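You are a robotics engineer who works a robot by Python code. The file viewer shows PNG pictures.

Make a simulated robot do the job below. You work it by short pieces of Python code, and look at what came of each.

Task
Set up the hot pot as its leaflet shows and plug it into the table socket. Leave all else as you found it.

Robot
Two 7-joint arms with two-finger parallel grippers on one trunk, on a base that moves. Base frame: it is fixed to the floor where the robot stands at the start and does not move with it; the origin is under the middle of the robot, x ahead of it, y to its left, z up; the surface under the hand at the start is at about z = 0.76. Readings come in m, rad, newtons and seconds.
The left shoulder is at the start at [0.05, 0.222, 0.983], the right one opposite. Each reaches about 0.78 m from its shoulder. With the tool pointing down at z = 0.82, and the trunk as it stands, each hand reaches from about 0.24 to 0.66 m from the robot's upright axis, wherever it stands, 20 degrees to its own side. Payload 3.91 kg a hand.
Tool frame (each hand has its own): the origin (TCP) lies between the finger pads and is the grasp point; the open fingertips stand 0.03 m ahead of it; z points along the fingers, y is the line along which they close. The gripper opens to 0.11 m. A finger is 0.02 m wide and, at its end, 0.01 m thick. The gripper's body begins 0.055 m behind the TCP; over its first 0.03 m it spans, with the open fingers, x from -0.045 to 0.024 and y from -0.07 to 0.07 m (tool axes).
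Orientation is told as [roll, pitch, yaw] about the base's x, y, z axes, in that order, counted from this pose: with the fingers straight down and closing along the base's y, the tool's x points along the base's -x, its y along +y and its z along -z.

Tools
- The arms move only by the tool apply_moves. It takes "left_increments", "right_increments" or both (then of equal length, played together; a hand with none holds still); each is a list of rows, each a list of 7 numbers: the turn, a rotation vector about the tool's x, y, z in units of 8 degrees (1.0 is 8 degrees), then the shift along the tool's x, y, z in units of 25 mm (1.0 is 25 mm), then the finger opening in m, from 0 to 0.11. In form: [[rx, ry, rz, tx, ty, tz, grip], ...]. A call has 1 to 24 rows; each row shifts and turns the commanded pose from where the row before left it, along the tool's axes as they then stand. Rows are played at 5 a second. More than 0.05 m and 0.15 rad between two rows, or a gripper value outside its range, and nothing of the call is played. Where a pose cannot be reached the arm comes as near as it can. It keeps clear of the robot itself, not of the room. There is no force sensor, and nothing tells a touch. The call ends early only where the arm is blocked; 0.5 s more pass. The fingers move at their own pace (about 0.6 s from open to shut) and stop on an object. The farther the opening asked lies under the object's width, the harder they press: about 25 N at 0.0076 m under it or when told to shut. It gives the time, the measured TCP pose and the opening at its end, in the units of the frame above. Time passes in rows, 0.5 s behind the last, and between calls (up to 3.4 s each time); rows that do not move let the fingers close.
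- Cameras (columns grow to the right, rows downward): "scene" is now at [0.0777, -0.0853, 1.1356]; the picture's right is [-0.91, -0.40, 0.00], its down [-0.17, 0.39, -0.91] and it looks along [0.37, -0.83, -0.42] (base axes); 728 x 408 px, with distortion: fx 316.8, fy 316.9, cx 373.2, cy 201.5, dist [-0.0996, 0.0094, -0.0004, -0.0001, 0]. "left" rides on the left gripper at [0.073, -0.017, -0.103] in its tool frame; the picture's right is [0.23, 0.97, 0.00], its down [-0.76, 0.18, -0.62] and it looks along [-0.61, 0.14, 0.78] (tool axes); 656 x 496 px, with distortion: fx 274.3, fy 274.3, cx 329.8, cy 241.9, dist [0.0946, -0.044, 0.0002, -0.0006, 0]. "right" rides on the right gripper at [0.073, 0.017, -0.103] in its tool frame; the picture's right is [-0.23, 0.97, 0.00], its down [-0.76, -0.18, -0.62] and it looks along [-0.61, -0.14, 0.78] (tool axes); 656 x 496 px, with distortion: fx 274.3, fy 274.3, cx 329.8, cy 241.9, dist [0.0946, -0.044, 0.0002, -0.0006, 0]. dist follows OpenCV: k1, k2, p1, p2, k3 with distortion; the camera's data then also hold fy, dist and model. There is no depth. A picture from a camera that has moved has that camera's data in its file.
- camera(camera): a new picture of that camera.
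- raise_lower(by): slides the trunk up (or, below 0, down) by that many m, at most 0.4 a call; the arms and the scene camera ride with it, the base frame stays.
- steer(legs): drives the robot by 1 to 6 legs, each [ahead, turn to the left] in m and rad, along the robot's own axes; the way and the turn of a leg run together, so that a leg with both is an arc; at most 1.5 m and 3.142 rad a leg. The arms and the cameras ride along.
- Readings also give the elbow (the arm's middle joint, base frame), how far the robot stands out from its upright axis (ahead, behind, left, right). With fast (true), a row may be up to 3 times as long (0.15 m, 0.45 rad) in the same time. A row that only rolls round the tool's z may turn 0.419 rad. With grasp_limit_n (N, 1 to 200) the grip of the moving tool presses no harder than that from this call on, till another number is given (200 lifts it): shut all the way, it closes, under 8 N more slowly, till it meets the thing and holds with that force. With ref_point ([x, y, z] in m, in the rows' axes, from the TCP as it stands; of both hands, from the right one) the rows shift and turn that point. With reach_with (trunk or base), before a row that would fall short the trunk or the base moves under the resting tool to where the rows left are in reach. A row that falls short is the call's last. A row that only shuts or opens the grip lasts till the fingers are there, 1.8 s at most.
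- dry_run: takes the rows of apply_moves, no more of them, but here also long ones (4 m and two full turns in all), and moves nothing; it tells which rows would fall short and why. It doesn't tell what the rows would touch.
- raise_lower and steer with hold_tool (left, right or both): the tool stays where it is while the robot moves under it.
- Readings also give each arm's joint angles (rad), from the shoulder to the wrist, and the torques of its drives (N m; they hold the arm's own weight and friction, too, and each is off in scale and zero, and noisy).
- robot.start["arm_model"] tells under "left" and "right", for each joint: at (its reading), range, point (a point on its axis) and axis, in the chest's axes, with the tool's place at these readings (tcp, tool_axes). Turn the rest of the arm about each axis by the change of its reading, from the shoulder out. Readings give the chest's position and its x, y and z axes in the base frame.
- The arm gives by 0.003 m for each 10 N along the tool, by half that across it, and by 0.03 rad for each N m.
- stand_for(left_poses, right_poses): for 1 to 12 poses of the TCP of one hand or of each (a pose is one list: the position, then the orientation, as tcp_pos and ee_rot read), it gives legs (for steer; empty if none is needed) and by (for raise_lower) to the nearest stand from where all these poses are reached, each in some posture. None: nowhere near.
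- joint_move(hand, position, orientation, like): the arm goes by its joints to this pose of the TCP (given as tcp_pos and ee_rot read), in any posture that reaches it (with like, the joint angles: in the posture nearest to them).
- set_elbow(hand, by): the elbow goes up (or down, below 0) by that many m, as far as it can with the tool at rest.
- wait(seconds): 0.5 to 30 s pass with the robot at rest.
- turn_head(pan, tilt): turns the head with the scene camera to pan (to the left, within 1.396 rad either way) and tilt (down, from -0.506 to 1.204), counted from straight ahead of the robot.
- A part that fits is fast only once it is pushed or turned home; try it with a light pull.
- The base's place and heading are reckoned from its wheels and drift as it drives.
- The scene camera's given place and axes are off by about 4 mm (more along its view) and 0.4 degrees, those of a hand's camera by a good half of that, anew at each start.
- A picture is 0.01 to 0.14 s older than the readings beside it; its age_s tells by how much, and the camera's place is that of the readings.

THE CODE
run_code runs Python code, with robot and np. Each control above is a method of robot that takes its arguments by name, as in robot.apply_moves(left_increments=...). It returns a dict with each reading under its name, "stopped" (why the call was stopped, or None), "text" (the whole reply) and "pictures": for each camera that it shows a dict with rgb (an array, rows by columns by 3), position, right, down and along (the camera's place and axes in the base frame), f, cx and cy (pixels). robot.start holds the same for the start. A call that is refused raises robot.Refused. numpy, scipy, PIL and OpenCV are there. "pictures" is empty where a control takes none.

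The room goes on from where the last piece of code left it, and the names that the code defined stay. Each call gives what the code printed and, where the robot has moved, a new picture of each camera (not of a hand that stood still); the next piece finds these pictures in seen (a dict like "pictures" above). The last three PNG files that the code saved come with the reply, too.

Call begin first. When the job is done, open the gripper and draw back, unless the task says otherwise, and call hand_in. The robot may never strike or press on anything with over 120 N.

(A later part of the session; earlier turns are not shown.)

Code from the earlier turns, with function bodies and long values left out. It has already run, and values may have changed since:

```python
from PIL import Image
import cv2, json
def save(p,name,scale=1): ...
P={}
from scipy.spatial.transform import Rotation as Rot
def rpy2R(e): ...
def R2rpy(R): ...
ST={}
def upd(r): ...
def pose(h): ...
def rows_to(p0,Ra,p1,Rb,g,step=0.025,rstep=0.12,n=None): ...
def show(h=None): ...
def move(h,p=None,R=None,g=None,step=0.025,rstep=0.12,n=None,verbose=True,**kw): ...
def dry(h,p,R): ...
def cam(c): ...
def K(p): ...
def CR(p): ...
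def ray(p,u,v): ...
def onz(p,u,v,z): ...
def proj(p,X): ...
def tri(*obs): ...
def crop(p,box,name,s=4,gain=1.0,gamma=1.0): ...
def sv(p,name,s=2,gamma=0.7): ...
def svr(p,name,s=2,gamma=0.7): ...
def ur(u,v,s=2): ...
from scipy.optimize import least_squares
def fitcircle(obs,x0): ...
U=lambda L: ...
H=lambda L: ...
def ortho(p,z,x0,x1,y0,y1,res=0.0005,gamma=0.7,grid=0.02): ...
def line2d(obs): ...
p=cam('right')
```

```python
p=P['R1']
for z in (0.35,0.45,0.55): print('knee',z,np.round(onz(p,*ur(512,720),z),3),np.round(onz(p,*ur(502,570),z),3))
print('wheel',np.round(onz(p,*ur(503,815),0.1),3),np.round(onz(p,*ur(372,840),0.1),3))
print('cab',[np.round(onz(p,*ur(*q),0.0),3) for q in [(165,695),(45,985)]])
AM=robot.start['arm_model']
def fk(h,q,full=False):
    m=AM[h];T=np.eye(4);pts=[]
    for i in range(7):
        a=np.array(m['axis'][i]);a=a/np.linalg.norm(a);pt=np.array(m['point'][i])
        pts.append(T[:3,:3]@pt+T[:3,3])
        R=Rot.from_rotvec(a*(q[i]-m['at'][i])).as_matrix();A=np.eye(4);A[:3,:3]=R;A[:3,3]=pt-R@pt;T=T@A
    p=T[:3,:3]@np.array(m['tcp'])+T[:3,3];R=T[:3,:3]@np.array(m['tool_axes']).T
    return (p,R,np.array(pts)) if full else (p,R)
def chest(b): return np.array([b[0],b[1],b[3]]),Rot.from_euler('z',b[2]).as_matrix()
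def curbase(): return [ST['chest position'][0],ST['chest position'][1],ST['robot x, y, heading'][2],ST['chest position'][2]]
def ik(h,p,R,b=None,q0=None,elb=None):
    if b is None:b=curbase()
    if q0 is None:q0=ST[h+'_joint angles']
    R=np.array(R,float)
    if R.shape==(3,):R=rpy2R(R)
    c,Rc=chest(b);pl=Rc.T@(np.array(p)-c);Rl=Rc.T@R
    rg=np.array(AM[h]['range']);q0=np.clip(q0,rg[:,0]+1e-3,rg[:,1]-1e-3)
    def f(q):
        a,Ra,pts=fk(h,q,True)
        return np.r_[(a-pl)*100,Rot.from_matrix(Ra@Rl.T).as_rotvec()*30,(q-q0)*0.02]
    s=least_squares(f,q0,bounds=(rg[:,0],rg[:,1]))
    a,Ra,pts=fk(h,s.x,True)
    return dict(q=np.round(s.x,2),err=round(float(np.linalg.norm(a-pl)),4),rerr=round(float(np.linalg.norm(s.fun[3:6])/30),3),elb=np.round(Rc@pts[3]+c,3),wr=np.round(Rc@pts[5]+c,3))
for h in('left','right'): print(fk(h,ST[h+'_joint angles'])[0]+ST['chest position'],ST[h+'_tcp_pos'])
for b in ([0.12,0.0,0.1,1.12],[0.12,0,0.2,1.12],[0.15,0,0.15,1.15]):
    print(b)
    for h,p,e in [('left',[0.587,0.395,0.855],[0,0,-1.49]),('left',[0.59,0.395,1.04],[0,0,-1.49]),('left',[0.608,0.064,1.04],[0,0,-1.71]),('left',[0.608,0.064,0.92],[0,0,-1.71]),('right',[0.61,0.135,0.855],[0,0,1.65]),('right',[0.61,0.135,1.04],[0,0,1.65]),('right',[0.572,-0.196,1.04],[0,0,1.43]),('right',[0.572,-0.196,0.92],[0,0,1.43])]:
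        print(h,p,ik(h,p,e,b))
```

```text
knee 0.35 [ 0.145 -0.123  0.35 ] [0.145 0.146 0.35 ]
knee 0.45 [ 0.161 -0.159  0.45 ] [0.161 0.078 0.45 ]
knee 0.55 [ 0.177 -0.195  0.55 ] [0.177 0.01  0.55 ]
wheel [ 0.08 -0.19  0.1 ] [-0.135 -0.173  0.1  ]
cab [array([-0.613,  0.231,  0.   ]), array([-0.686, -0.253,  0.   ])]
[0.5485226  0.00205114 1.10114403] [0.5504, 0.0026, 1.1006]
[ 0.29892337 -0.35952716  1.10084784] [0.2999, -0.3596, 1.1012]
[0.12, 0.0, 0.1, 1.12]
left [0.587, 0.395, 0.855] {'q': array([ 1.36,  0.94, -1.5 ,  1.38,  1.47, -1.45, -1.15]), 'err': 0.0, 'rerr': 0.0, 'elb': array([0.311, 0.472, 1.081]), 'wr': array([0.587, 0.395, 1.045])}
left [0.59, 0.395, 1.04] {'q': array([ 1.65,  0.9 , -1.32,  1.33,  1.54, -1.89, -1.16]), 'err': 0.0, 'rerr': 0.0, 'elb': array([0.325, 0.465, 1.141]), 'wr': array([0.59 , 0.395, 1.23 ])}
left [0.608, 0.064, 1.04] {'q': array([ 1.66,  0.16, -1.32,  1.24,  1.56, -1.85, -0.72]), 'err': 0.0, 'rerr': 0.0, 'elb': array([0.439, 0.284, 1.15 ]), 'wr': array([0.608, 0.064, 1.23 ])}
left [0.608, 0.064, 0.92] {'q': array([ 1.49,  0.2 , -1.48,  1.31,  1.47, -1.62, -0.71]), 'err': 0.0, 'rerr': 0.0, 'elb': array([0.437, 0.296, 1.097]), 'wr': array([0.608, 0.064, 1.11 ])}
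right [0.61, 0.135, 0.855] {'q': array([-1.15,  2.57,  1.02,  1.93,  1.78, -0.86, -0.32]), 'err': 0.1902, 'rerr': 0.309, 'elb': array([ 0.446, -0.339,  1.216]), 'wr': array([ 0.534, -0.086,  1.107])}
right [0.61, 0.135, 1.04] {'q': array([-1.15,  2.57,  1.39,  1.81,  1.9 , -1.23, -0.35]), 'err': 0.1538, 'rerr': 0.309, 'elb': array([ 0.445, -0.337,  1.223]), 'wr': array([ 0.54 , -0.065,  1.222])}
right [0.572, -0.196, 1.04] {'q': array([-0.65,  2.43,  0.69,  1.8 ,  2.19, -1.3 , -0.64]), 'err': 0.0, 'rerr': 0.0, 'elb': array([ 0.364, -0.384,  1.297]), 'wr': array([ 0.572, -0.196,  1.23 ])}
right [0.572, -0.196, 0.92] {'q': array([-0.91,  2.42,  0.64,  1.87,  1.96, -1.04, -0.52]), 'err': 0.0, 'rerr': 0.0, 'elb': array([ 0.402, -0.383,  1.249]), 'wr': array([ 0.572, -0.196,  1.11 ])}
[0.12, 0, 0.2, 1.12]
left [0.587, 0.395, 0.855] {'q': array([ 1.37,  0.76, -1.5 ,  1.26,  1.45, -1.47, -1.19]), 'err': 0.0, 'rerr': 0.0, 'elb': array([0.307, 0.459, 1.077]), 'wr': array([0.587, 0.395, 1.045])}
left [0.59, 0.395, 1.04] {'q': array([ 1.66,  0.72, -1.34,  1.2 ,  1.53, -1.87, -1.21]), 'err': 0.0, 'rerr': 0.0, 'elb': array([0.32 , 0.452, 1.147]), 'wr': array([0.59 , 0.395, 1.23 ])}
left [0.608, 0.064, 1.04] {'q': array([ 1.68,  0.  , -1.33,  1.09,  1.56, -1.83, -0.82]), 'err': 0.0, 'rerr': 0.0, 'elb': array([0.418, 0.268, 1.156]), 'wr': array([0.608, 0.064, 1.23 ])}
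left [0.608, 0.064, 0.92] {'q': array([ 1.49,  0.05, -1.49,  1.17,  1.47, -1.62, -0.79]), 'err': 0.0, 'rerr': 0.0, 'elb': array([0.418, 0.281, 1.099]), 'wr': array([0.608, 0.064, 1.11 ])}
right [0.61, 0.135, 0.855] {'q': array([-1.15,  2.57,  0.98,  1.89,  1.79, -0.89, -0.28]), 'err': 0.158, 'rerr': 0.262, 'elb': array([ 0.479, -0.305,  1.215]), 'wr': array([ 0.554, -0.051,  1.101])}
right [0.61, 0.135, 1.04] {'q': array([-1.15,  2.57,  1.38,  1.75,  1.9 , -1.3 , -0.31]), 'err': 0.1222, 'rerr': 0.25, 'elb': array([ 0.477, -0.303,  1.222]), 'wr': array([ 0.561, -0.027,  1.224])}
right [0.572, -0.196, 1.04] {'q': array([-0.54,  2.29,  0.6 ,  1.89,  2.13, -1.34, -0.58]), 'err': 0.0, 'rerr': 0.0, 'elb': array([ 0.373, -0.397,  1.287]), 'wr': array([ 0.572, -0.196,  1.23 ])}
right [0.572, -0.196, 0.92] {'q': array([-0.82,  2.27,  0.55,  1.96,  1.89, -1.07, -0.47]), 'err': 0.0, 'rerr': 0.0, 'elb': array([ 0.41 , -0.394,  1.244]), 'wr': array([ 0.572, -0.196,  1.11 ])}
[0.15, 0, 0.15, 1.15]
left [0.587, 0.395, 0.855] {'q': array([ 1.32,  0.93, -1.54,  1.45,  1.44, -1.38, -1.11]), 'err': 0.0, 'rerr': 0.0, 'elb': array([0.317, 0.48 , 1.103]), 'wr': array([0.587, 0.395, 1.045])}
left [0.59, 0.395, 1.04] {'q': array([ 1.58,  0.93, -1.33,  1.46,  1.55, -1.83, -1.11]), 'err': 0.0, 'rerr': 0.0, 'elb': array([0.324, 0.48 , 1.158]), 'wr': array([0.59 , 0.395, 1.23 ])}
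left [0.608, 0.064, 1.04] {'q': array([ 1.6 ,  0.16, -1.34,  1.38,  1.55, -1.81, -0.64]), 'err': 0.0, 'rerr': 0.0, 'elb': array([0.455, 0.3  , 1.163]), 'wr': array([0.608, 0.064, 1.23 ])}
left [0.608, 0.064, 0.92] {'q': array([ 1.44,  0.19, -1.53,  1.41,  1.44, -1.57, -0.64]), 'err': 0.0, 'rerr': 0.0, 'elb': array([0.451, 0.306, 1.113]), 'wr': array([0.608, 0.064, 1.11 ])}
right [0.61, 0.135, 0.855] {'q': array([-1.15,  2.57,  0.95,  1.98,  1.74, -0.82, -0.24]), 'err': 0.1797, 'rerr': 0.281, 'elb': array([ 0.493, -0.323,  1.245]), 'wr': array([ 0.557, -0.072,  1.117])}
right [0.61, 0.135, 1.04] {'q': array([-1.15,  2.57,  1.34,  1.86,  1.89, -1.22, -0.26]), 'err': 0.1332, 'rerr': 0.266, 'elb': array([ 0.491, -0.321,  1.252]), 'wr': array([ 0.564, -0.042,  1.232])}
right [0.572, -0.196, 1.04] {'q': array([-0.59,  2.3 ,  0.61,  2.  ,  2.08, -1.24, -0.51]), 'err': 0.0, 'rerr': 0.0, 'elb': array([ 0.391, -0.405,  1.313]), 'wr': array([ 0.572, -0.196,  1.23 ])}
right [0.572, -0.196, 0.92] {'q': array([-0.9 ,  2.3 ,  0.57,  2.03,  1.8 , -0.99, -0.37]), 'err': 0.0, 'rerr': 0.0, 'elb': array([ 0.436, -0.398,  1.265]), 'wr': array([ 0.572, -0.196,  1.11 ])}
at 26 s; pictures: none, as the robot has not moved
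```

```python
def onplane(p,u,v,pt,n):
    o,d=ray(p,u,v);n=np.array(n,float);return o+d*((np.array(pt)-o)@n)/(d@n)
wn=[0.139,0.99,0]
print('mount',onplane(P[2],425/2,147/2,[0.997,0.405,0],wn),'bar end',onplane(P[2],497/2,165/2,[0.997,0.345,0],wn),'mount2',onplane(P['wall'],107/2,360/2,[0.997,0.405,0],wn))
rng=np.random.default_rng(0)
def iks(h,p,e,b=None,n=25):
    rg=np.array(AM[h]['range']);out=[]
    for i in range(n):
        s=ik(h,p,e,b,q0=rng.uniform(rg[:,0],rg[:,1]))
        if s['err']<0.001 and s['rerr']<0.01:
            s['m']=round(float(np.min(np.minimum(s['q']-rg[:,0],rg[:,1]-s['q']))),2);out.append(s)
    return sorted(out,key=lambda s:-s['m'])
for s in iks('right',[0.61,0.135,0.855],[0,0,1.65],[0.1,0,0.25,1.18])[:8]:print(s)
r=move('right',[0.36,-0.30,0.98],[0,0,1.75])
p=cam('right');P['R2']=p;svr(p,'a.png')
```

```text
mount [0.36103635 0.49429187 1.02875754] bar end [0.37499739 0.43233168 1.01991312] mount2 [-0.20710336  0.57406098  1.02092608]
{'q': array([ 1.15, -0.01, -1.26,  0.89,  1.05, -1.54, -0.55]), 'err': 0.0, 'rerr': 0.0, 'elb': array([ 0.463, -0.113,  1.065]), 'wr': array([0.61 , 0.135, 1.045]), 'm': 0.39}
{'q': array([ 1.1 , -0.03, -1.15,  0.89,  0.94, -1.58, -0.58]), 'err': 0.0, 'rerr': 0.0, 'elb': array([ 0.457, -0.11 ,  1.053]), 'wr': array([0.61 , 0.135, 1.045]), 'm': 0.37}
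{'q': array([ 0.89, -0.22, -0.55,  0.89,  0.3 , -1.75, -0.82]), 'err': 0.0, 'rerr': 0.0, 'elb': array([ 0.412, -0.072,  1.011]), 'wr': array([0.61 , 0.135, 1.045]), 'm': 0.18}
{'q': array([ 0.85, -0.29, -0.4 ,  0.89,  0.13, -1.77, -0.9 ]), 'err': 0.0, 'rerr': 0.0, 'elb': array([ 0.399, -0.058,  1.007]), 'wr': array([0.61 , 0.135, 1.045]), 'm': 0.11}
{'q': array([ 1.7 , -0.21, -2.57,  0.89, -0.69,  0.95,  2.48]), 'err': 0.0, 'rerr': 0.0, 'elb': array([ 0.465, -0.061,  1.2  ]), 'wr': array([0.61 , 0.135, 1.045]), 'm': -0.0}
{'q': array([ 0.88, -0.23, -0.54,  0.89, -2.86,  1.76,  2.31]), 'err': 0.0, 'rerr': 0.0, 'elb': array([ 0.41 , -0.07 ,  1.011]), 'wr': array([0.61 , 0.135, 1.045]), 'm': 0.0}
{'q': array([ 1.7 , -0.21, -2.57,  0.89, -0.69,  0.95,  2.48]), 'err': 0.0, 'rerr': 0.0, 'elb': array([ 0.465, -0.061,  1.2  ]), 'wr': array([0.61 , 0.135, 1.045]), 'm': -0.0}
{'q': array([ 0.82, -0.4 , -0.16,  0.89, -0.15, -1.77, -1.02]), 'err': 0.0, 'rerr': 0.0, 'elb': array([ 0.38 , -0.035,  1.008]), 'wr': array([0.61 , 0.135, 1.045]), 'm': 0.0}
right [ 0.3605 -0.298   0.9788] [0.005 0.002 1.754] g 0.1101 q [-0.689, 2.133, 0.442, 2.124, 1.794, -1.089, -0.946] elb [0.1692, -0.4687, 1.3009]
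  err mm [ 0.5  2.  -1.2] rot [-0.003  0.005  0.004]
at 28 s; pictures: scene, right, a.png
```

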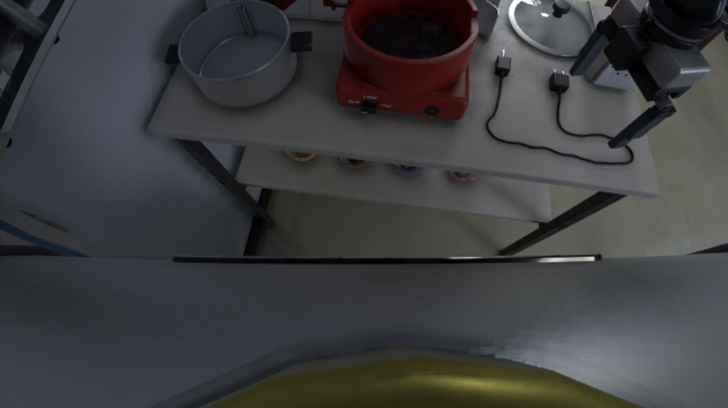

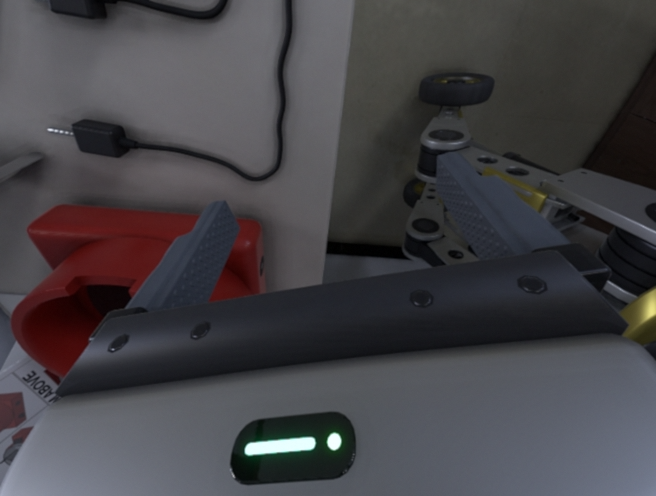

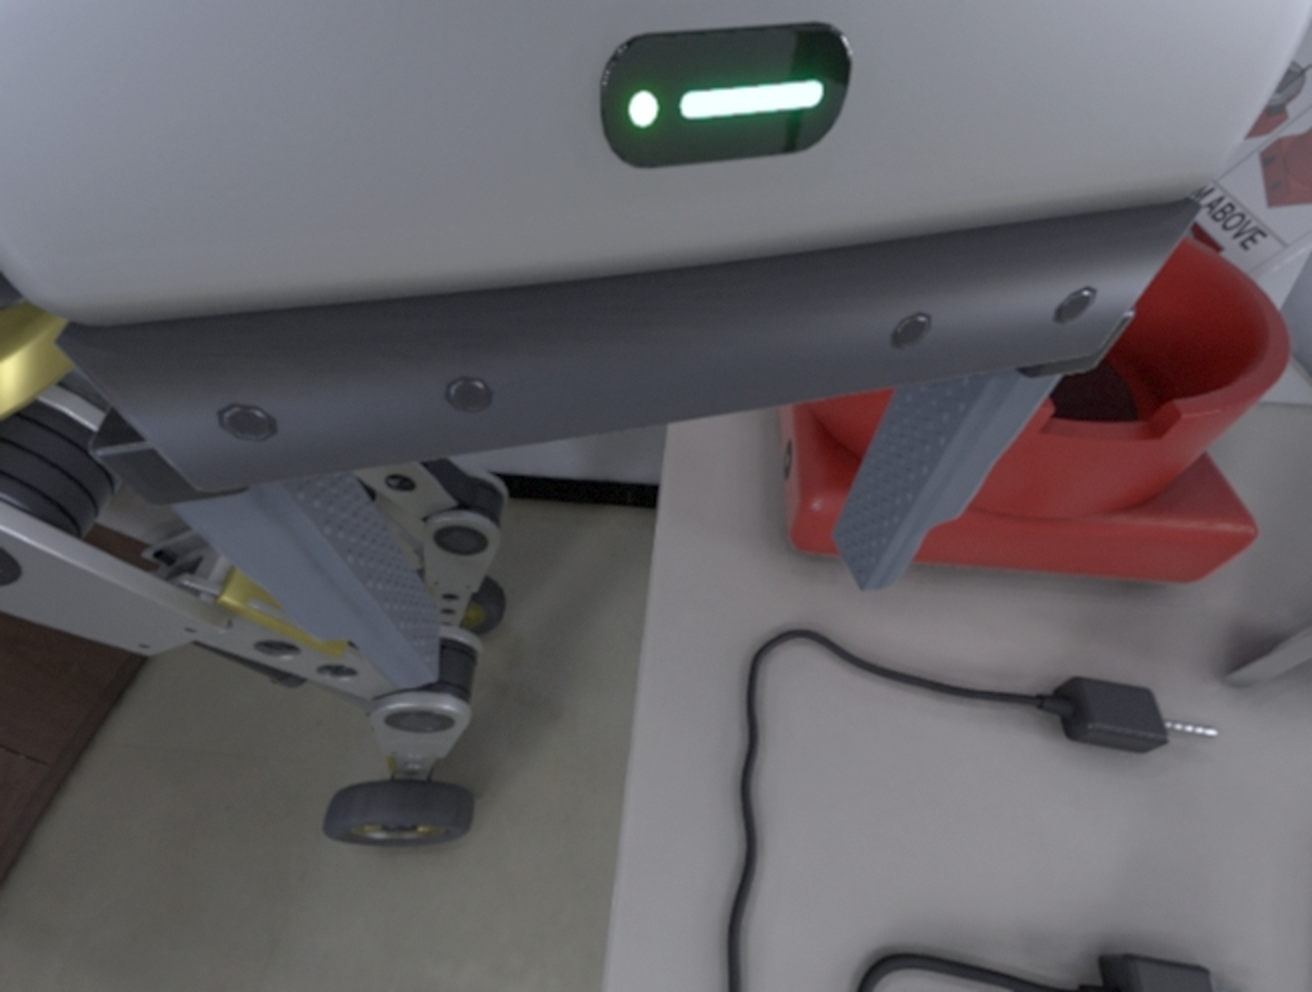

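```python
print('knee R',tri((P['R1'],*ur(468,729)),(P['R2'],*ur(418,720))))
print('knee L',tri((P['R1'],*ur(468,573)),(P['R2'],*ur(461,540))))
print('inlet',tri((P['R1'],*ur(756,485)),(P['R2'],*ur(788,458)),(P[1],896/2,510/2)))
print('probe tip',tri((P['R1'],*ur(1043,624)),(P['R2'],*ur(1217,732))))
print('bar end',tri((P[2],497/2,165/2),(P[2],497/2,165/2)) if 0 else '')
for b in ([0.12,0.0,0.2,1.18],[0.12,-0.02,0.2,1.18]):
    print(b)
    for h,p,e,q0 in [('left',[0.587,0.395,0.855],[0,0,-1.49],[1.6,.7,-1.9,1,1.9,-1.2,-1.2]),('left',[0.59,0.395,1.03],[0,0,-1.49],[1.8,.7,-1.9,1,1.9,-1.5,-1.2]),('left',[0.608,0.064,1.03],[0,0,-1.71],[1.8,0,-1.9,1,1.9,-1.5,-1.2]),('left',[0.608,0.064,0.92],[0,0,-1.71],[1.6,0,-1.9,1,1.9,-1.2,-1.2])]+[('right',p,e,[1.3,0,-1.4,1,1.3,-1.6,-.5]) for p,e in [([0.61,0.135,0.855],[0,0,1.65]),([0.61,0.135,1.03],[0,0,1.65]),([0.572,-0.196,1.03],[0,0,1.43]),([0.572,-0.196,0.92],[0,0,1.43])]]:
        print(h,p,ik(h,p,e,b,q0))
```

```text
knee R (array([ 0.10295213, -0.15465466,  0.44154413]), [0.7, 0.7])
knee L (array([0.10533203, 0.09469947, 0.43514871]), [0.0, 0.0])
inlet (array([ 0.46491955, -0.10983787,  0.79668544]), [2.8, 2.5, 0.4])
probe tip (array([ 0.65059378, -0.29348099,  0.77626945]), [0.9, 0.9])
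bar end 
[0.12, 0.0, 0.2, 1.18]
left [0.587, 0.395, 0.855] {'q': array([ 1.54,  0.68, -2.01,  1.17,  1.74, -1.14, -1.22]), 'err': 0.0, 'rerr': 0.0, 'elb': array([0.329, 0.445, 1.163]), 'wr': array([0.587, 0.395, 1.045])}
left [0.59, 0.395, 1.03] {'q': array([ 1.85,  0.74, -1.92,  1.27,  1.82, -1.49, -1.21]), 'err': 0.0, 'rerr': 0.0, 'elb': array([0.308, 0.455, 1.239]), 'wr': array([0.59 , 0.395, 1.22 ])}
left [0.608, 0.064, 1.03] {'q': array([ 1.85,  0.02, -1.87,  1.16,  1.94, -1.42, -0.84]), 'err': 0.0, 'rerr': 0.0, 'elb': array([0.41 , 0.271, 1.255]), 'wr': array([0.608, 0.064, 1.22 ])}
left [0.608, 0.064, 0.92] {'q': array([ 1.67, -0.02, -2.  ,  1.14,  1.85, -1.23, -0.82]), 'err': 0.0, 'rerr': 0.0, 'elb': array([0.42 , 0.263, 1.201]), 'wr': array([0.608, 0.064, 1.11 ])}
right [0.61, 0.135, 0.855] {'q': array([ 1.23, -0.04, -1.45,  0.93,  1.22, -1.47, -0.48]), 'err': 0.0, 'rerr': 0.0, 'elb': array([ 0.481, -0.121,  1.082]), 'wr': array([0.61 , 0.135, 1.045])}
right [0.61, 0.135, 1.03] {'q': array([ 1.51, -0.01, -1.3 ,  1.06,  1.38, -1.77, -0.41]), 'err': 0.0, 'rerr': 0.0, 'elb': array([ 0.5  , -0.126,  1.166]), 'wr': array([0.61 , 0.135, 1.22 ])}
right [0.572, -0.196, 1.03] {'q': array([ 1.37,  1.09, -1.19,  1.95,  1.56, -1.79, -0.39]), 'err': 0.0, 'rerr': 0.0, 'elb': array([ 0.413, -0.428,  1.157]), 'wr': array([ 0.572, -0.196,  1.22 ])}
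right [0.572, -0.196, 0.92] {'q': array([ 1.19,  1.1 , -1.34,  1.93,  1.37, -1.52, -0.41]), 'err': 0.0, 'rerr': 0.0, 'elb': array([ 0.405, -0.43 ,  1.127]), 'wr': array([ 0.572, -0.196,  1.11 ])}
[0.12, -0.02, 0.2, 1.18]
left [0.587, 0.395, 0.855] {'q': array([ 1.53,  0.69, -2.01,  1.13,  1.75, -1.14, -1.29]), 'err': 0.0, 'rerr': 0.0, 'elb': array([0.325, 0.428, 1.162]), 'wr': array([0.587, 0.395, 1.045])}
left [0.59, 0.395, 1.03] {'q': array([ 1.85,  0.75, -1.92,  1.22,  1.82, -1.5 , -1.27]), 'err': 0.0, 'rerr': 0.0, 'elb': array([0.305, 0.438, 1.237]), 'wr': array([0.59 , 0.395, 1.22 ])}
left [0.608, 0.064, 1.03] {'q': array([ 1.85,  0.07, -1.88,  1.2 ,  1.94, -1.42, -0.85]), 'err': 0.0, 'rerr': 0.0, 'elb': array([0.407, 0.268, 1.257]), 'wr': array([0.608, 0.064, 1.22 ])}
left [0.608, 0.064, 0.92] {'q': array([ 1.68,  0.04, -2.  ,  1.18,  1.85, -1.22, -0.84]), 'err': 0.0, 'rerr': 0.0, 'elb': array([0.418, 0.26 , 1.203]), 'wr': array([0.608, 0.064, 1.11 ])}
right [0.61, 0.135, 0.855] {'q': array([ 1.23, -0.13, -1.46,  0.81,  1.22, -1.45, -0.51]), 'err': 0.0, 'rerr': 0.0, 'elb': array([ 0.473, -0.116,  1.086]), 'wr': array([0.61 , 0.135, 1.045])}
right [0.61, 0.135, 1.03] {'q': array([ 1.52, -0.09, -1.31,  0.95,  1.37, -1.76, -0.44]), 'err': 0.0, 'rerr': 0.0, 'elb': array([ 0.493, -0.124,  1.17 ]), 'wr': array([0.61 , 0.135, 1.22 ])}
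right [0.572, -0.196, 1.03] {'q': array([ 1.37,  1.03, -1.19,  1.95,  1.55, -1.8 , -0.34]), 'err': 0.0, 'rerr': 0.0, 'elb': array([ 0.425, -0.436,  1.154]), 'wr': array([ 0.572, -0.196,  1.22 ])}
right [0.572, -0.196, 0.92] {'q': array([ 1.19,  1.04, -1.34,  1.93,  1.36, -1.54, -0.36]), 'err': 0.0, 'rerr': 0.0, 'elb': array([ 0.416, -0.439,  1.122]), 'wr': array([ 0.572, -0.196,  1.11 ])}
at 28 s; pictures: none, as the robot has not moved
```

```python
upd(robot.turn_head(pan=-0.2,tilt=0.75))
r=move('right',[0.42,-0.33,1.08],[0,0,1.6])
s=ik('right',[0.45,-0.28,1.08],[0,-0.26,1.45],q0=[1.4,0.9,-1.3,1.7,1.5,-1.8,-0.4]);print(s)
r=upd(robot.joint_move(hand='right',position=[0.45,-0.28,1.08],orientation=[0,-0.26,1.45],like=[float(x) for x in s['q']]));print(r['stopped']);show()
r=move('left',[0.48,0.12,1.06],[0,-0.26,1.45])
```

```text
right [ 0.4213 -0.3321  1.0808] [ 0.004 -0.004  1.597] g 0.1101 q [-0.588, 2.206, 0.552, 1.792, 2.061, -1.342, -1.084] elb [0.1667, -0.4551, 1.3242]
  err mm [ 1.3 -2.1  0.8] rot [ 0.004  0.004 -0.003]
{'q': array([ 1.43,  1.05, -1.12,  1.7 ,  1.73, -1.73, -0.78]), 'err': 0.0, 'rerr': 0.0, 'elb': array([ 0.212, -0.471,  1.169]), 'wr': array([ 0.444, -0.328,  1.264])}
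None
left [0.5502 0.0025 1.1003] [-0.001  0.106 -0.001] g 0.1099 q [1.728, -0.122, -1.412, 0.557, 1.606, -1.855, 0.703] elb [0.3394, 0.1677, 1.2306]
right [ 0.449  -0.2792  1.0804] [-1.000e-03 -2.620e-01  1.445e+00] g 0.1101 q [1.379, 1.044, -1.044, 1.705, 1.712, -1.756, -0.766] elb [0.2141, -0.4707, 1.1615]
left [0.4796 0.1185 1.0599] [ 0.    -0.26   1.448] g 0.1099 q [1.765, 0.396, -1.646, 1.508, 1.602, -1.799, 2.539] elb [0.3284, 0.3168, 1.2353]
  err mm [-0.4 -1.5 -0.1] rot [-0.    -0.    -0.002]
at 39 s; pictures: scene, right, left
```

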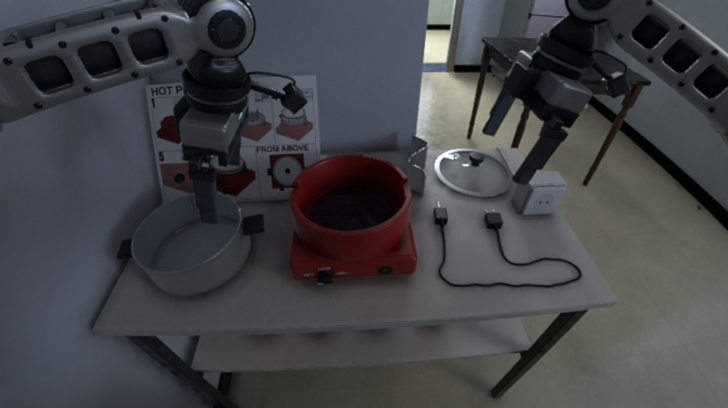

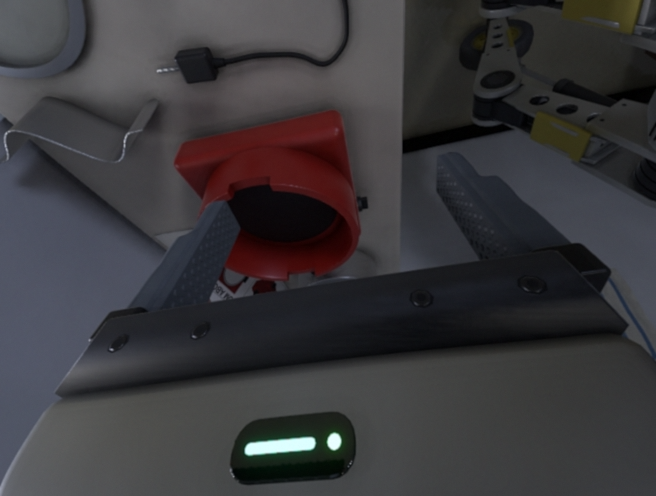

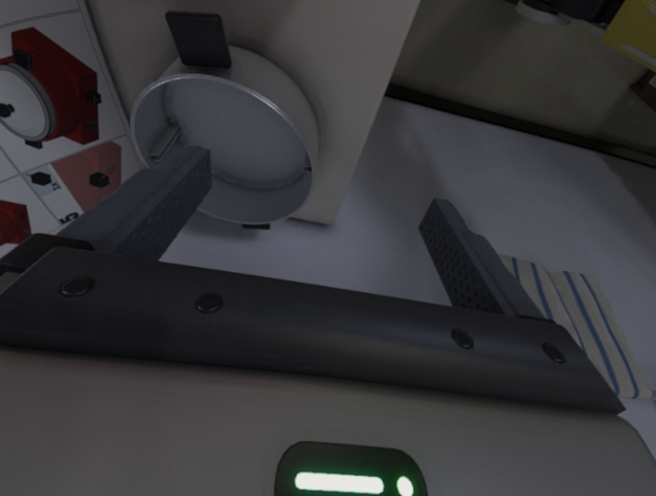

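```python
P['s_pre']=seen['scene'];P['L6']=seen['left'];P['R3']=seen['right']
r=upd(robot.steer(legs=[[0,-0.2],[0.095,0],[0,0.4]]));print(r['stopped'],ST['robot x, y, heading'],ST['chest position'],ST['stands out']);show()
upd(robot.turn_head(pan=-0.1,tilt=0.85))
p=cam('scene');P['s2']=p;sv(p,'a.png')
```

```text
None [0.0917, -0.0176, 0.198] [0.0937, -0.0191, 1.1842] [0.55, 0.293, 0.38, 0.54]
left [0.54   0.1913 1.0594] [-1.000e-03 -2.610e-01  1.647e+00] g 0.1099 q [1.763, 0.394, -1.644, 1.508, 1.6, -1.799, 2.539] elb [0.3516, 0.3595, 1.237]
right [ 0.5903 -0.2047  1.0797] [ 1.000e-03 -2.560e-01  1.654e+00] g 0.1101 q [1.393, 1.042, -1.068, 1.702, 1.714, -1.749, -0.775] elb [0.3962, -0.4376, 1.1631]
at 43 s; pictures: scene, right, left, a.png
```

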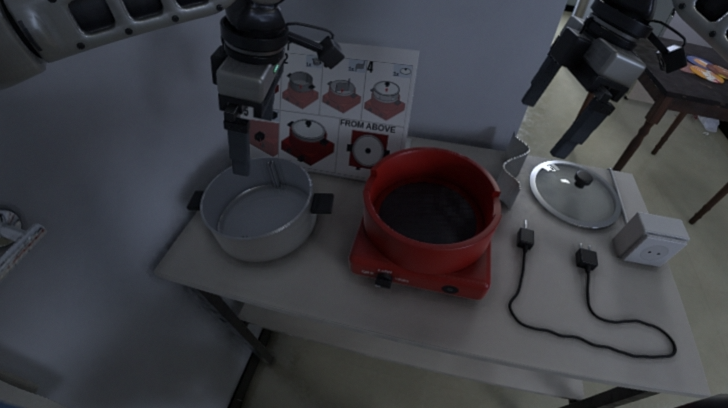

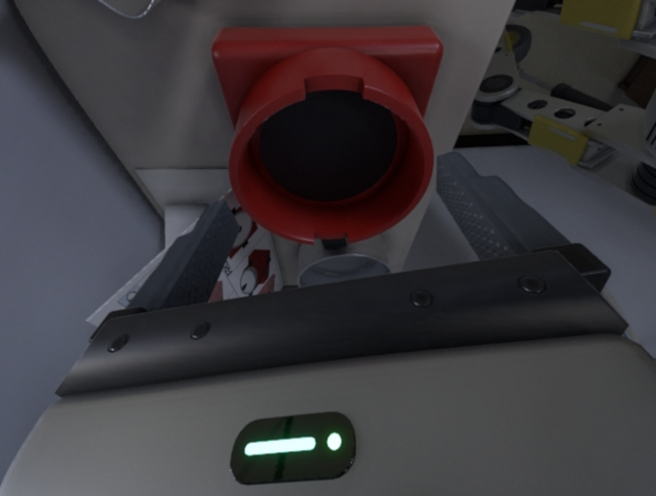

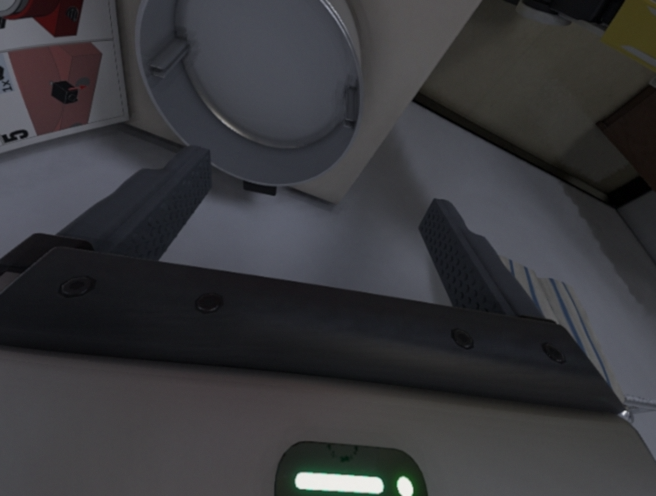

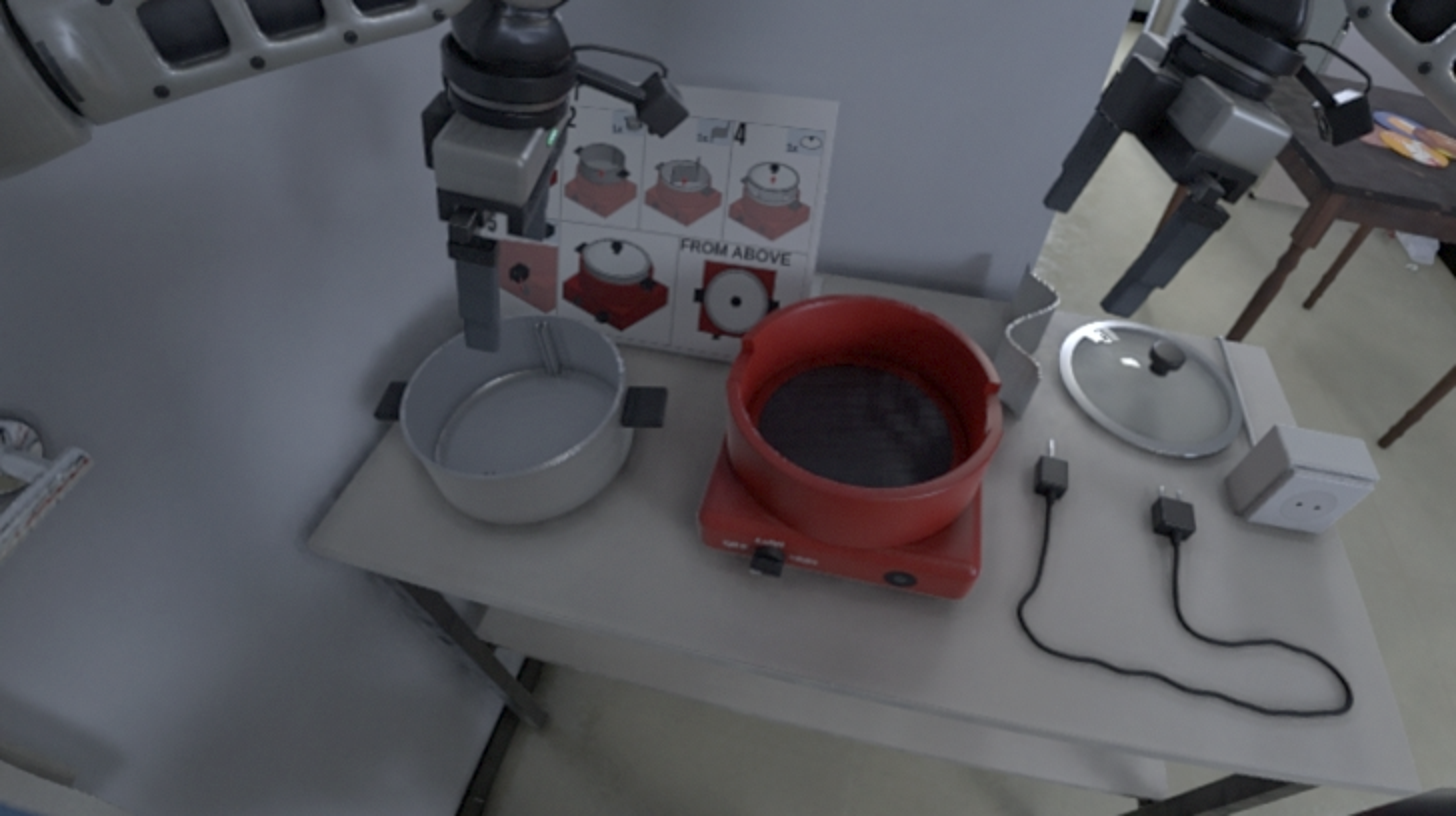

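```python
P['L7']=seen['left'];P['R4']=seen['right']
r=upd(robot.set_elbow(hand='left',by=0.07));show('left')
r=move('left',[0.585,0.30,1.0],[0,-0.26,1.65],g=0.075)
P['L8']=cam('left')
r=move('right',[0.58,-0.08,1.06],[0,0.1,1.6])
P['R5']=cam('right');svr(P['R5'],'a.png')
```

```text
left [0.5405 0.1923 1.0581] [-1.000e-03 -2.620e-01  1.649e+00] g 0.1099 q [2.035, 0.323, -2.039, 1.508, 1.883, -1.525, 2.494] elb [0.3379, 0.336, 1.3087]
left [0.5861 0.2992 1.0017] [-1.000e-03 -2.610e-01  1.647e+00] g 0.0747 q [1.894, 0.435, -2.126, 1.286, 1.766, -1.426, 2.204] elb [0.3393, 0.3692, 1.2597]
  err mm [ 1.1 -0.8  1.7] rot [ 0.001 -0.001 -0.003]
right [ 0.58   -0.079   1.0616] [-0.005  0.101  1.596] g 0.1101 q [1.613, 0.597, -1.442, 1.635, 1.573, -1.813, -0.361] elb [0.4666, -0.3233, 1.2044]
  err mm [0.  1.  1.6] rot [-0.001 -0.005 -0.003]
at 47 s; pictures: scene, right, left, a.png
```

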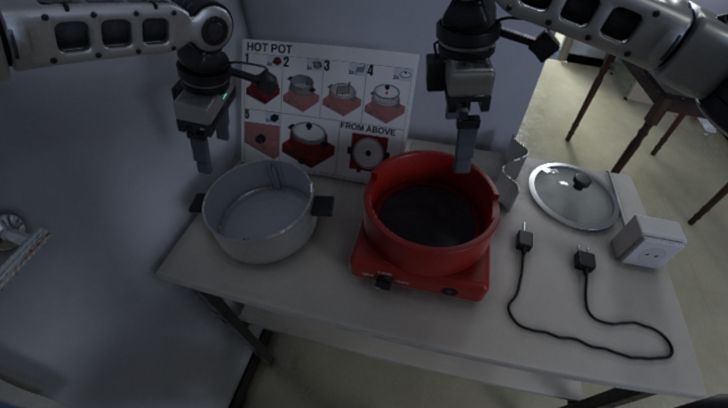

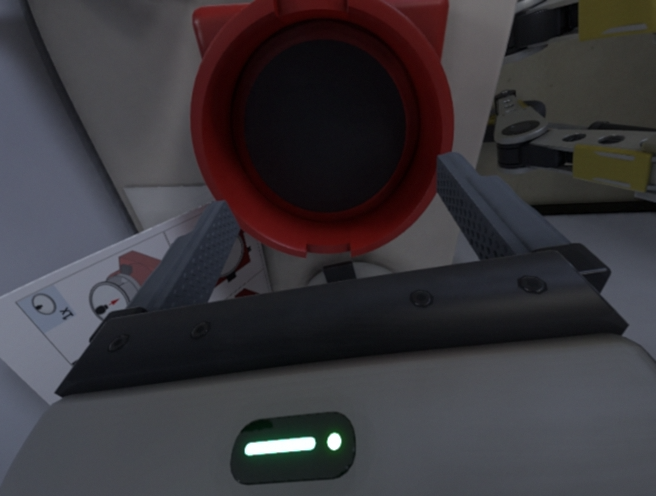

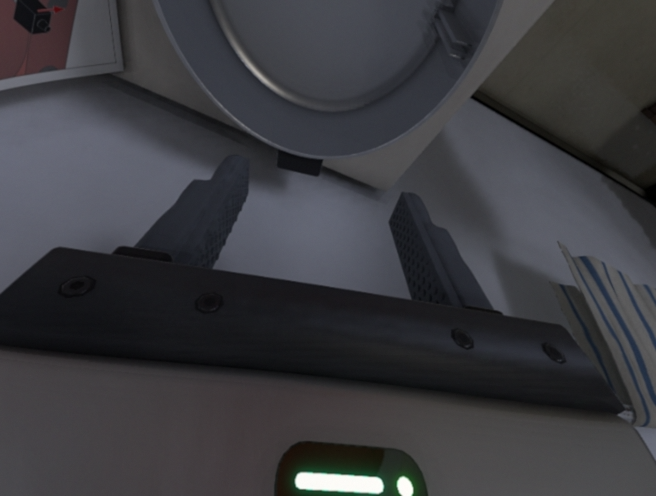

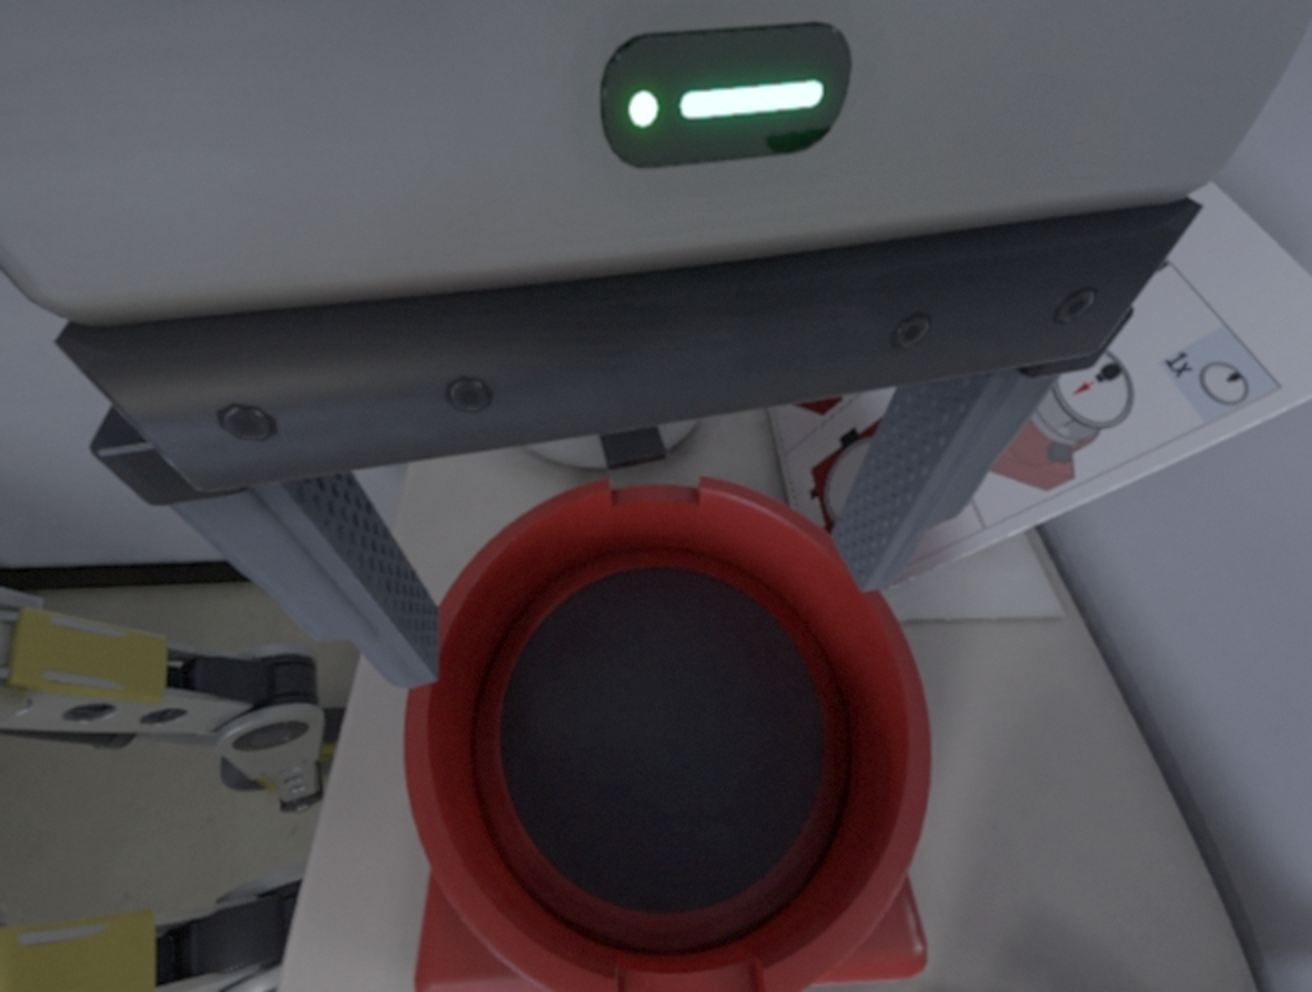

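```python
r=move('right',[0.61,0.11,1.0],[0,-0.1,1.65],g=0.075)
P['R6']=cam('right')
r=move('left',[0.587,0.375,0.94],[0,-0.26,1.65])
P['L9']=cam('left');P['s3']=cam('scene')
z=0.905
ims=[ortho(P[k],z,0.45,0.73,-0.21,0.08) for k in('R4','R5','s2','L5')]
Image.fromarray(np.vstack([np.hstack(ims[:2]),np.hstack(ims[2:])])).save('a.png')
z=0.838
ims=[ortho(P[k],z,0.47,0.73,0.09,0.44) for k in('R6','L9','L8','s3')]
Image.fromarray(np.vstack([np.hstack(ims[:2]),np.hstack(ims[2:])])).save('b.png')
```

```text
right [0.6102 0.11   0.9985] [ 0.008 -0.099  1.651] g 0.0749 q [1.527, 0.051, -1.471, 1.009, 1.534, -1.548, -0.497] elb [0.4797, -0.1629, 1.1773]
  err mm [ 0.2  0.  -1.5] rot [-0.002  0.008  0.002]
left [0.5857 0.3736 0.9385] [-1.000e-03 -2.620e-01  1.647e+00] g 0.0747 q [1.749, 0.538, -2.149, 1.182, 1.67, -1.307, 2.059] elb [0.3255, 0.3965, 1.2213]
  err mm [-1.3 -1.4 -1.5] rot [ 0.002 -0.001 -0.003]
at 51 s; pictures: scene, right, left, a.png, b.png
```

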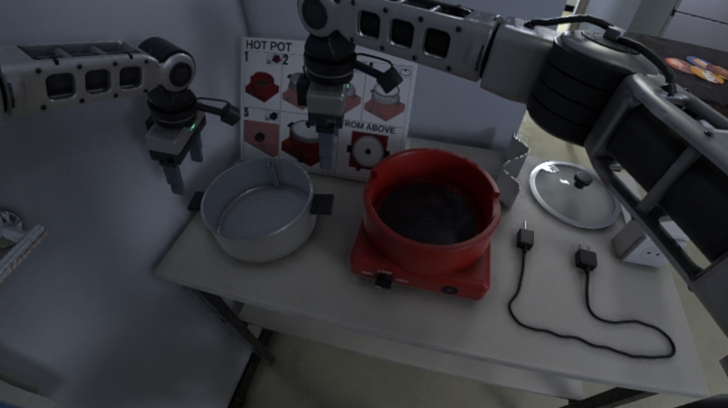

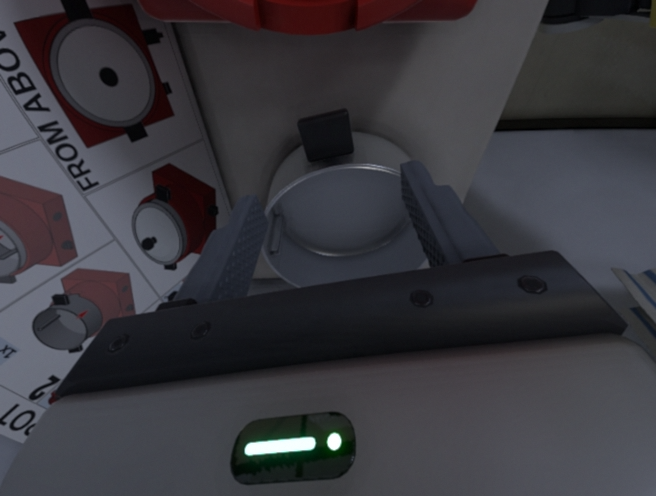

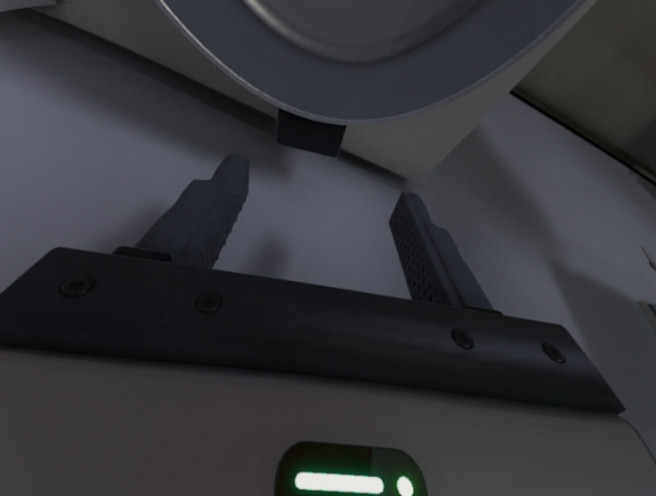

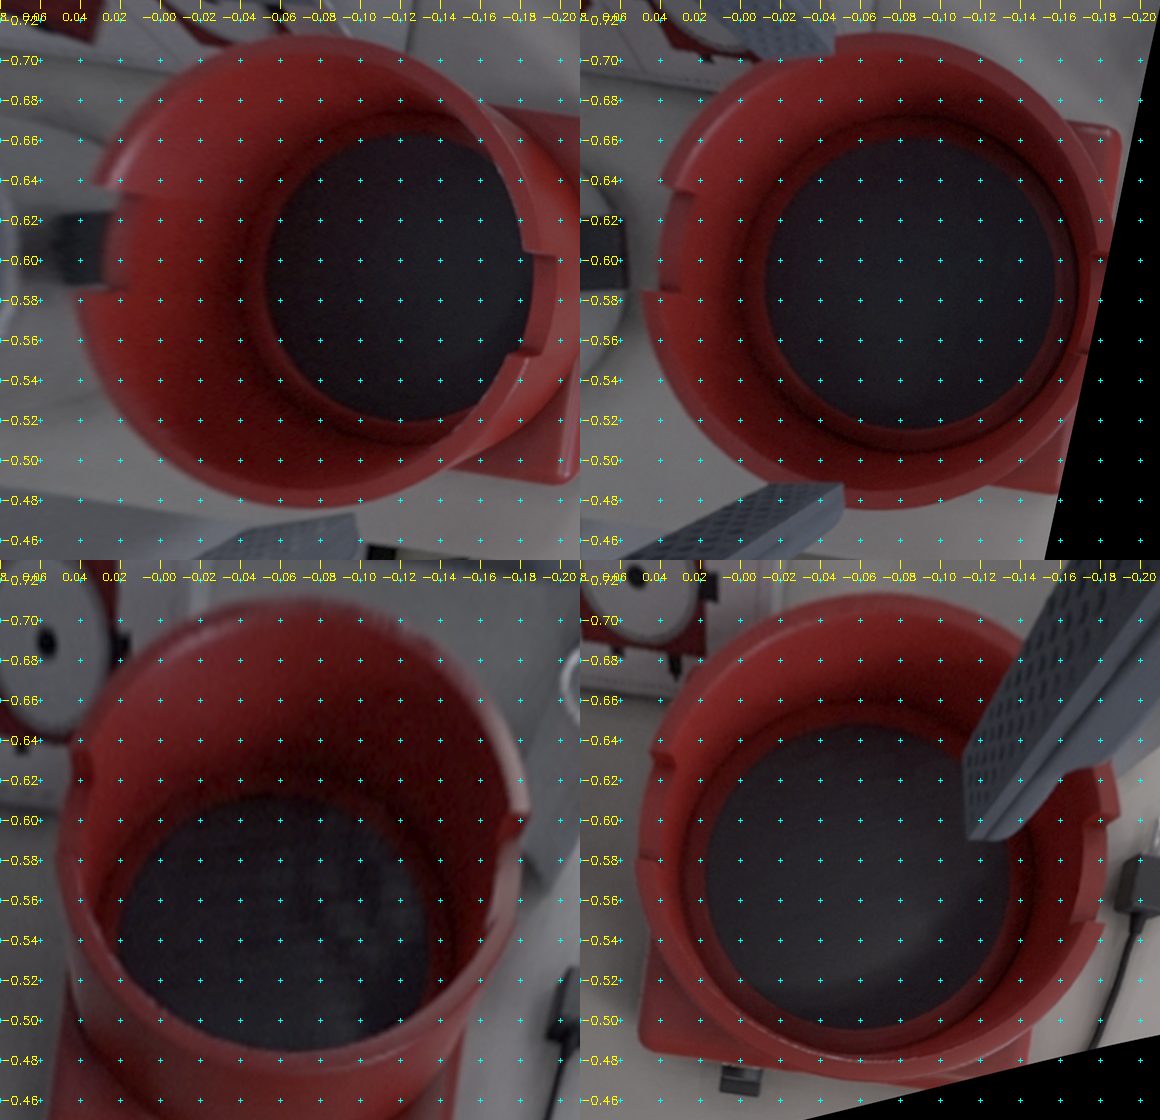

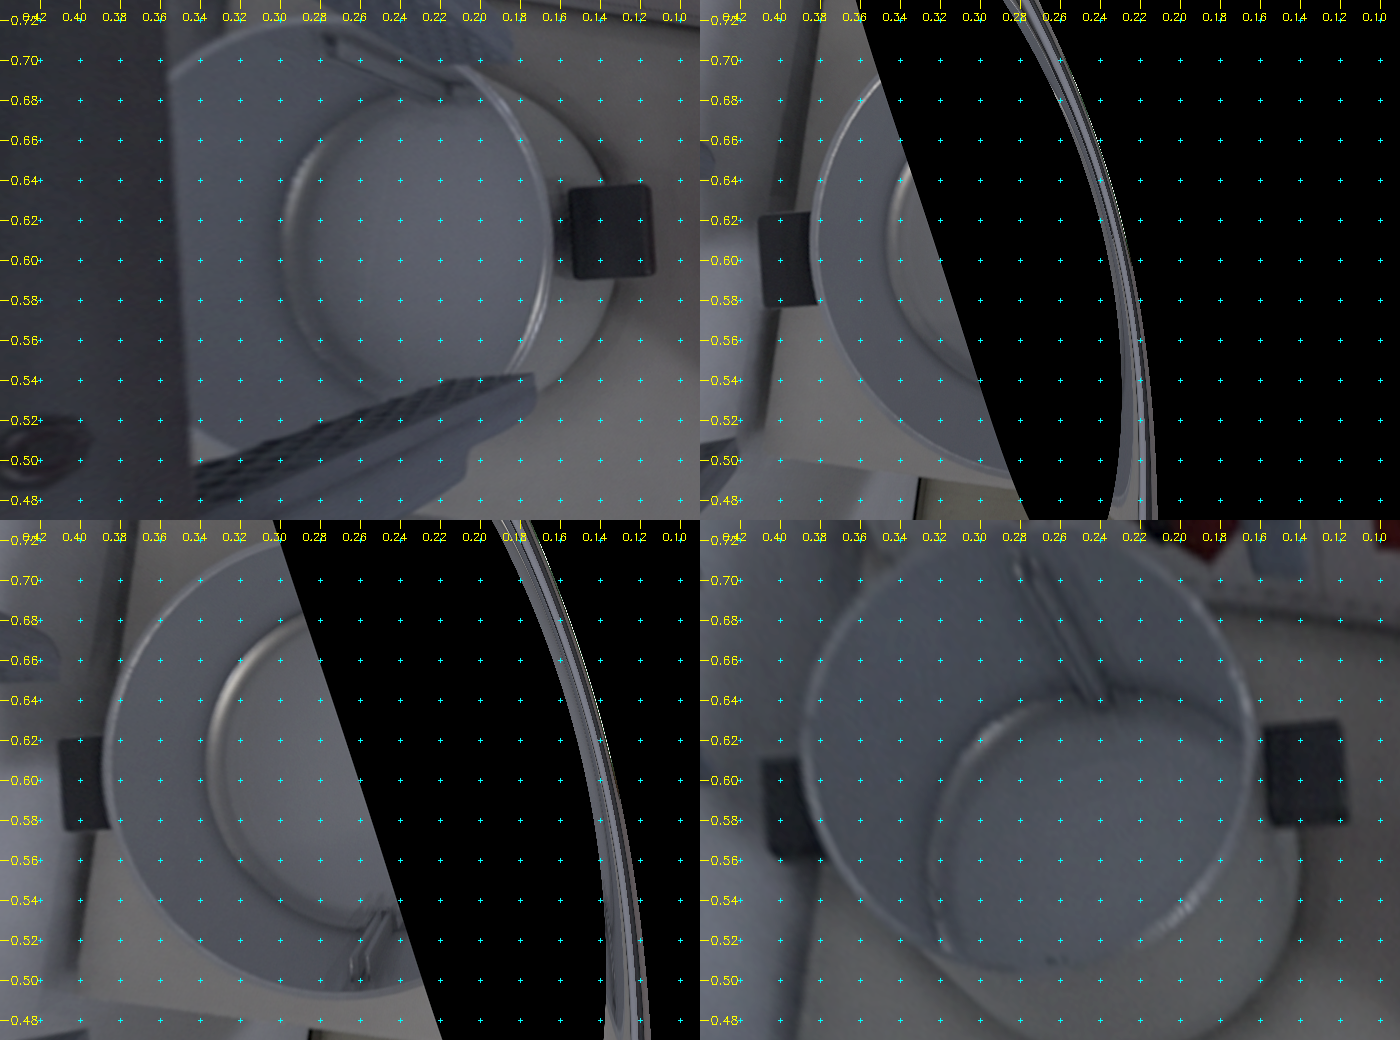

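```python
def overlay(p,polys,box,name,s=4,gamma=0.6,rot=False,ret=False):
    im=(np.clip(p['rgb']/255.,0,1)**gamma*255).astype(np.uint8)[box[1]:box[3],box[0]:box[2]]
    im=cv2.resize(im,None,fx=s,fy=s,interpolation=cv2.INTER_CUBIC)
    for k,X in enumerate(polys):
        uv=(proj(p,X)-box[:2]+0.5)*s-0.5
        col=[(0,255,0),(255,255,0),(0,255,255),(255,0,255)][k%4]
        if len(uv)>1: cv2.polylines(im,[np.round(uv*16).astype(np.int32)],False,col,1,cv2.LINE_AA,4)
        else: cv2.drawMarker(im,tuple(np.round(uv[0]).astype(int).tolist()),col,cv2.MARKER_CROSS,9,1)
    if rot: im=im[::-1,::-1]
    if ret:return im
    Image.fromarray(im).save(name)
# camera-in-tool from a picture + readings
def camtool(h):
    r=robot.camera(camera=h);p=r['pictures'][h]
    return r,p
r,p=camtool('left');print([k for k in r.keys()])
for h in('left','right'):
    p=cam(h);t,R=pose(h)
    print(h,np.round(R.T@(p['position']-t),4));print(np.round(R.T@CR(p),4))
    g=ST[h+'_gripper_width']/2
    polys=[[t+R@np.array(v) for v in [(-.01,s*g,-0.03),(-.01,s*g,.03),(.01,s*g,.03),(.01,s*g,-.03)]] for s in(1,-1)]
    overlay(p,polys,(150,120,500,320),h+'.png',4)
```

```text
['stopped', 'text', 'taken', 'pictures']
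left [ 0.0714 -0.0169 -0.1036]
[[ 0.2295 -0.7612 -0.6066]
 [ 0.9733  0.1788  0.1438]
 [-0.001  -0.6234  0.782 ]]
right [ 0.0737  0.0159 -0.1017]
[[-0.2287 -0.7603 -0.6079]
 [ 0.9735 -0.1795 -0.1416]
 [-0.0014 -0.6242  0.7813]]
at 51 s; pictures: left.png, right.png
```

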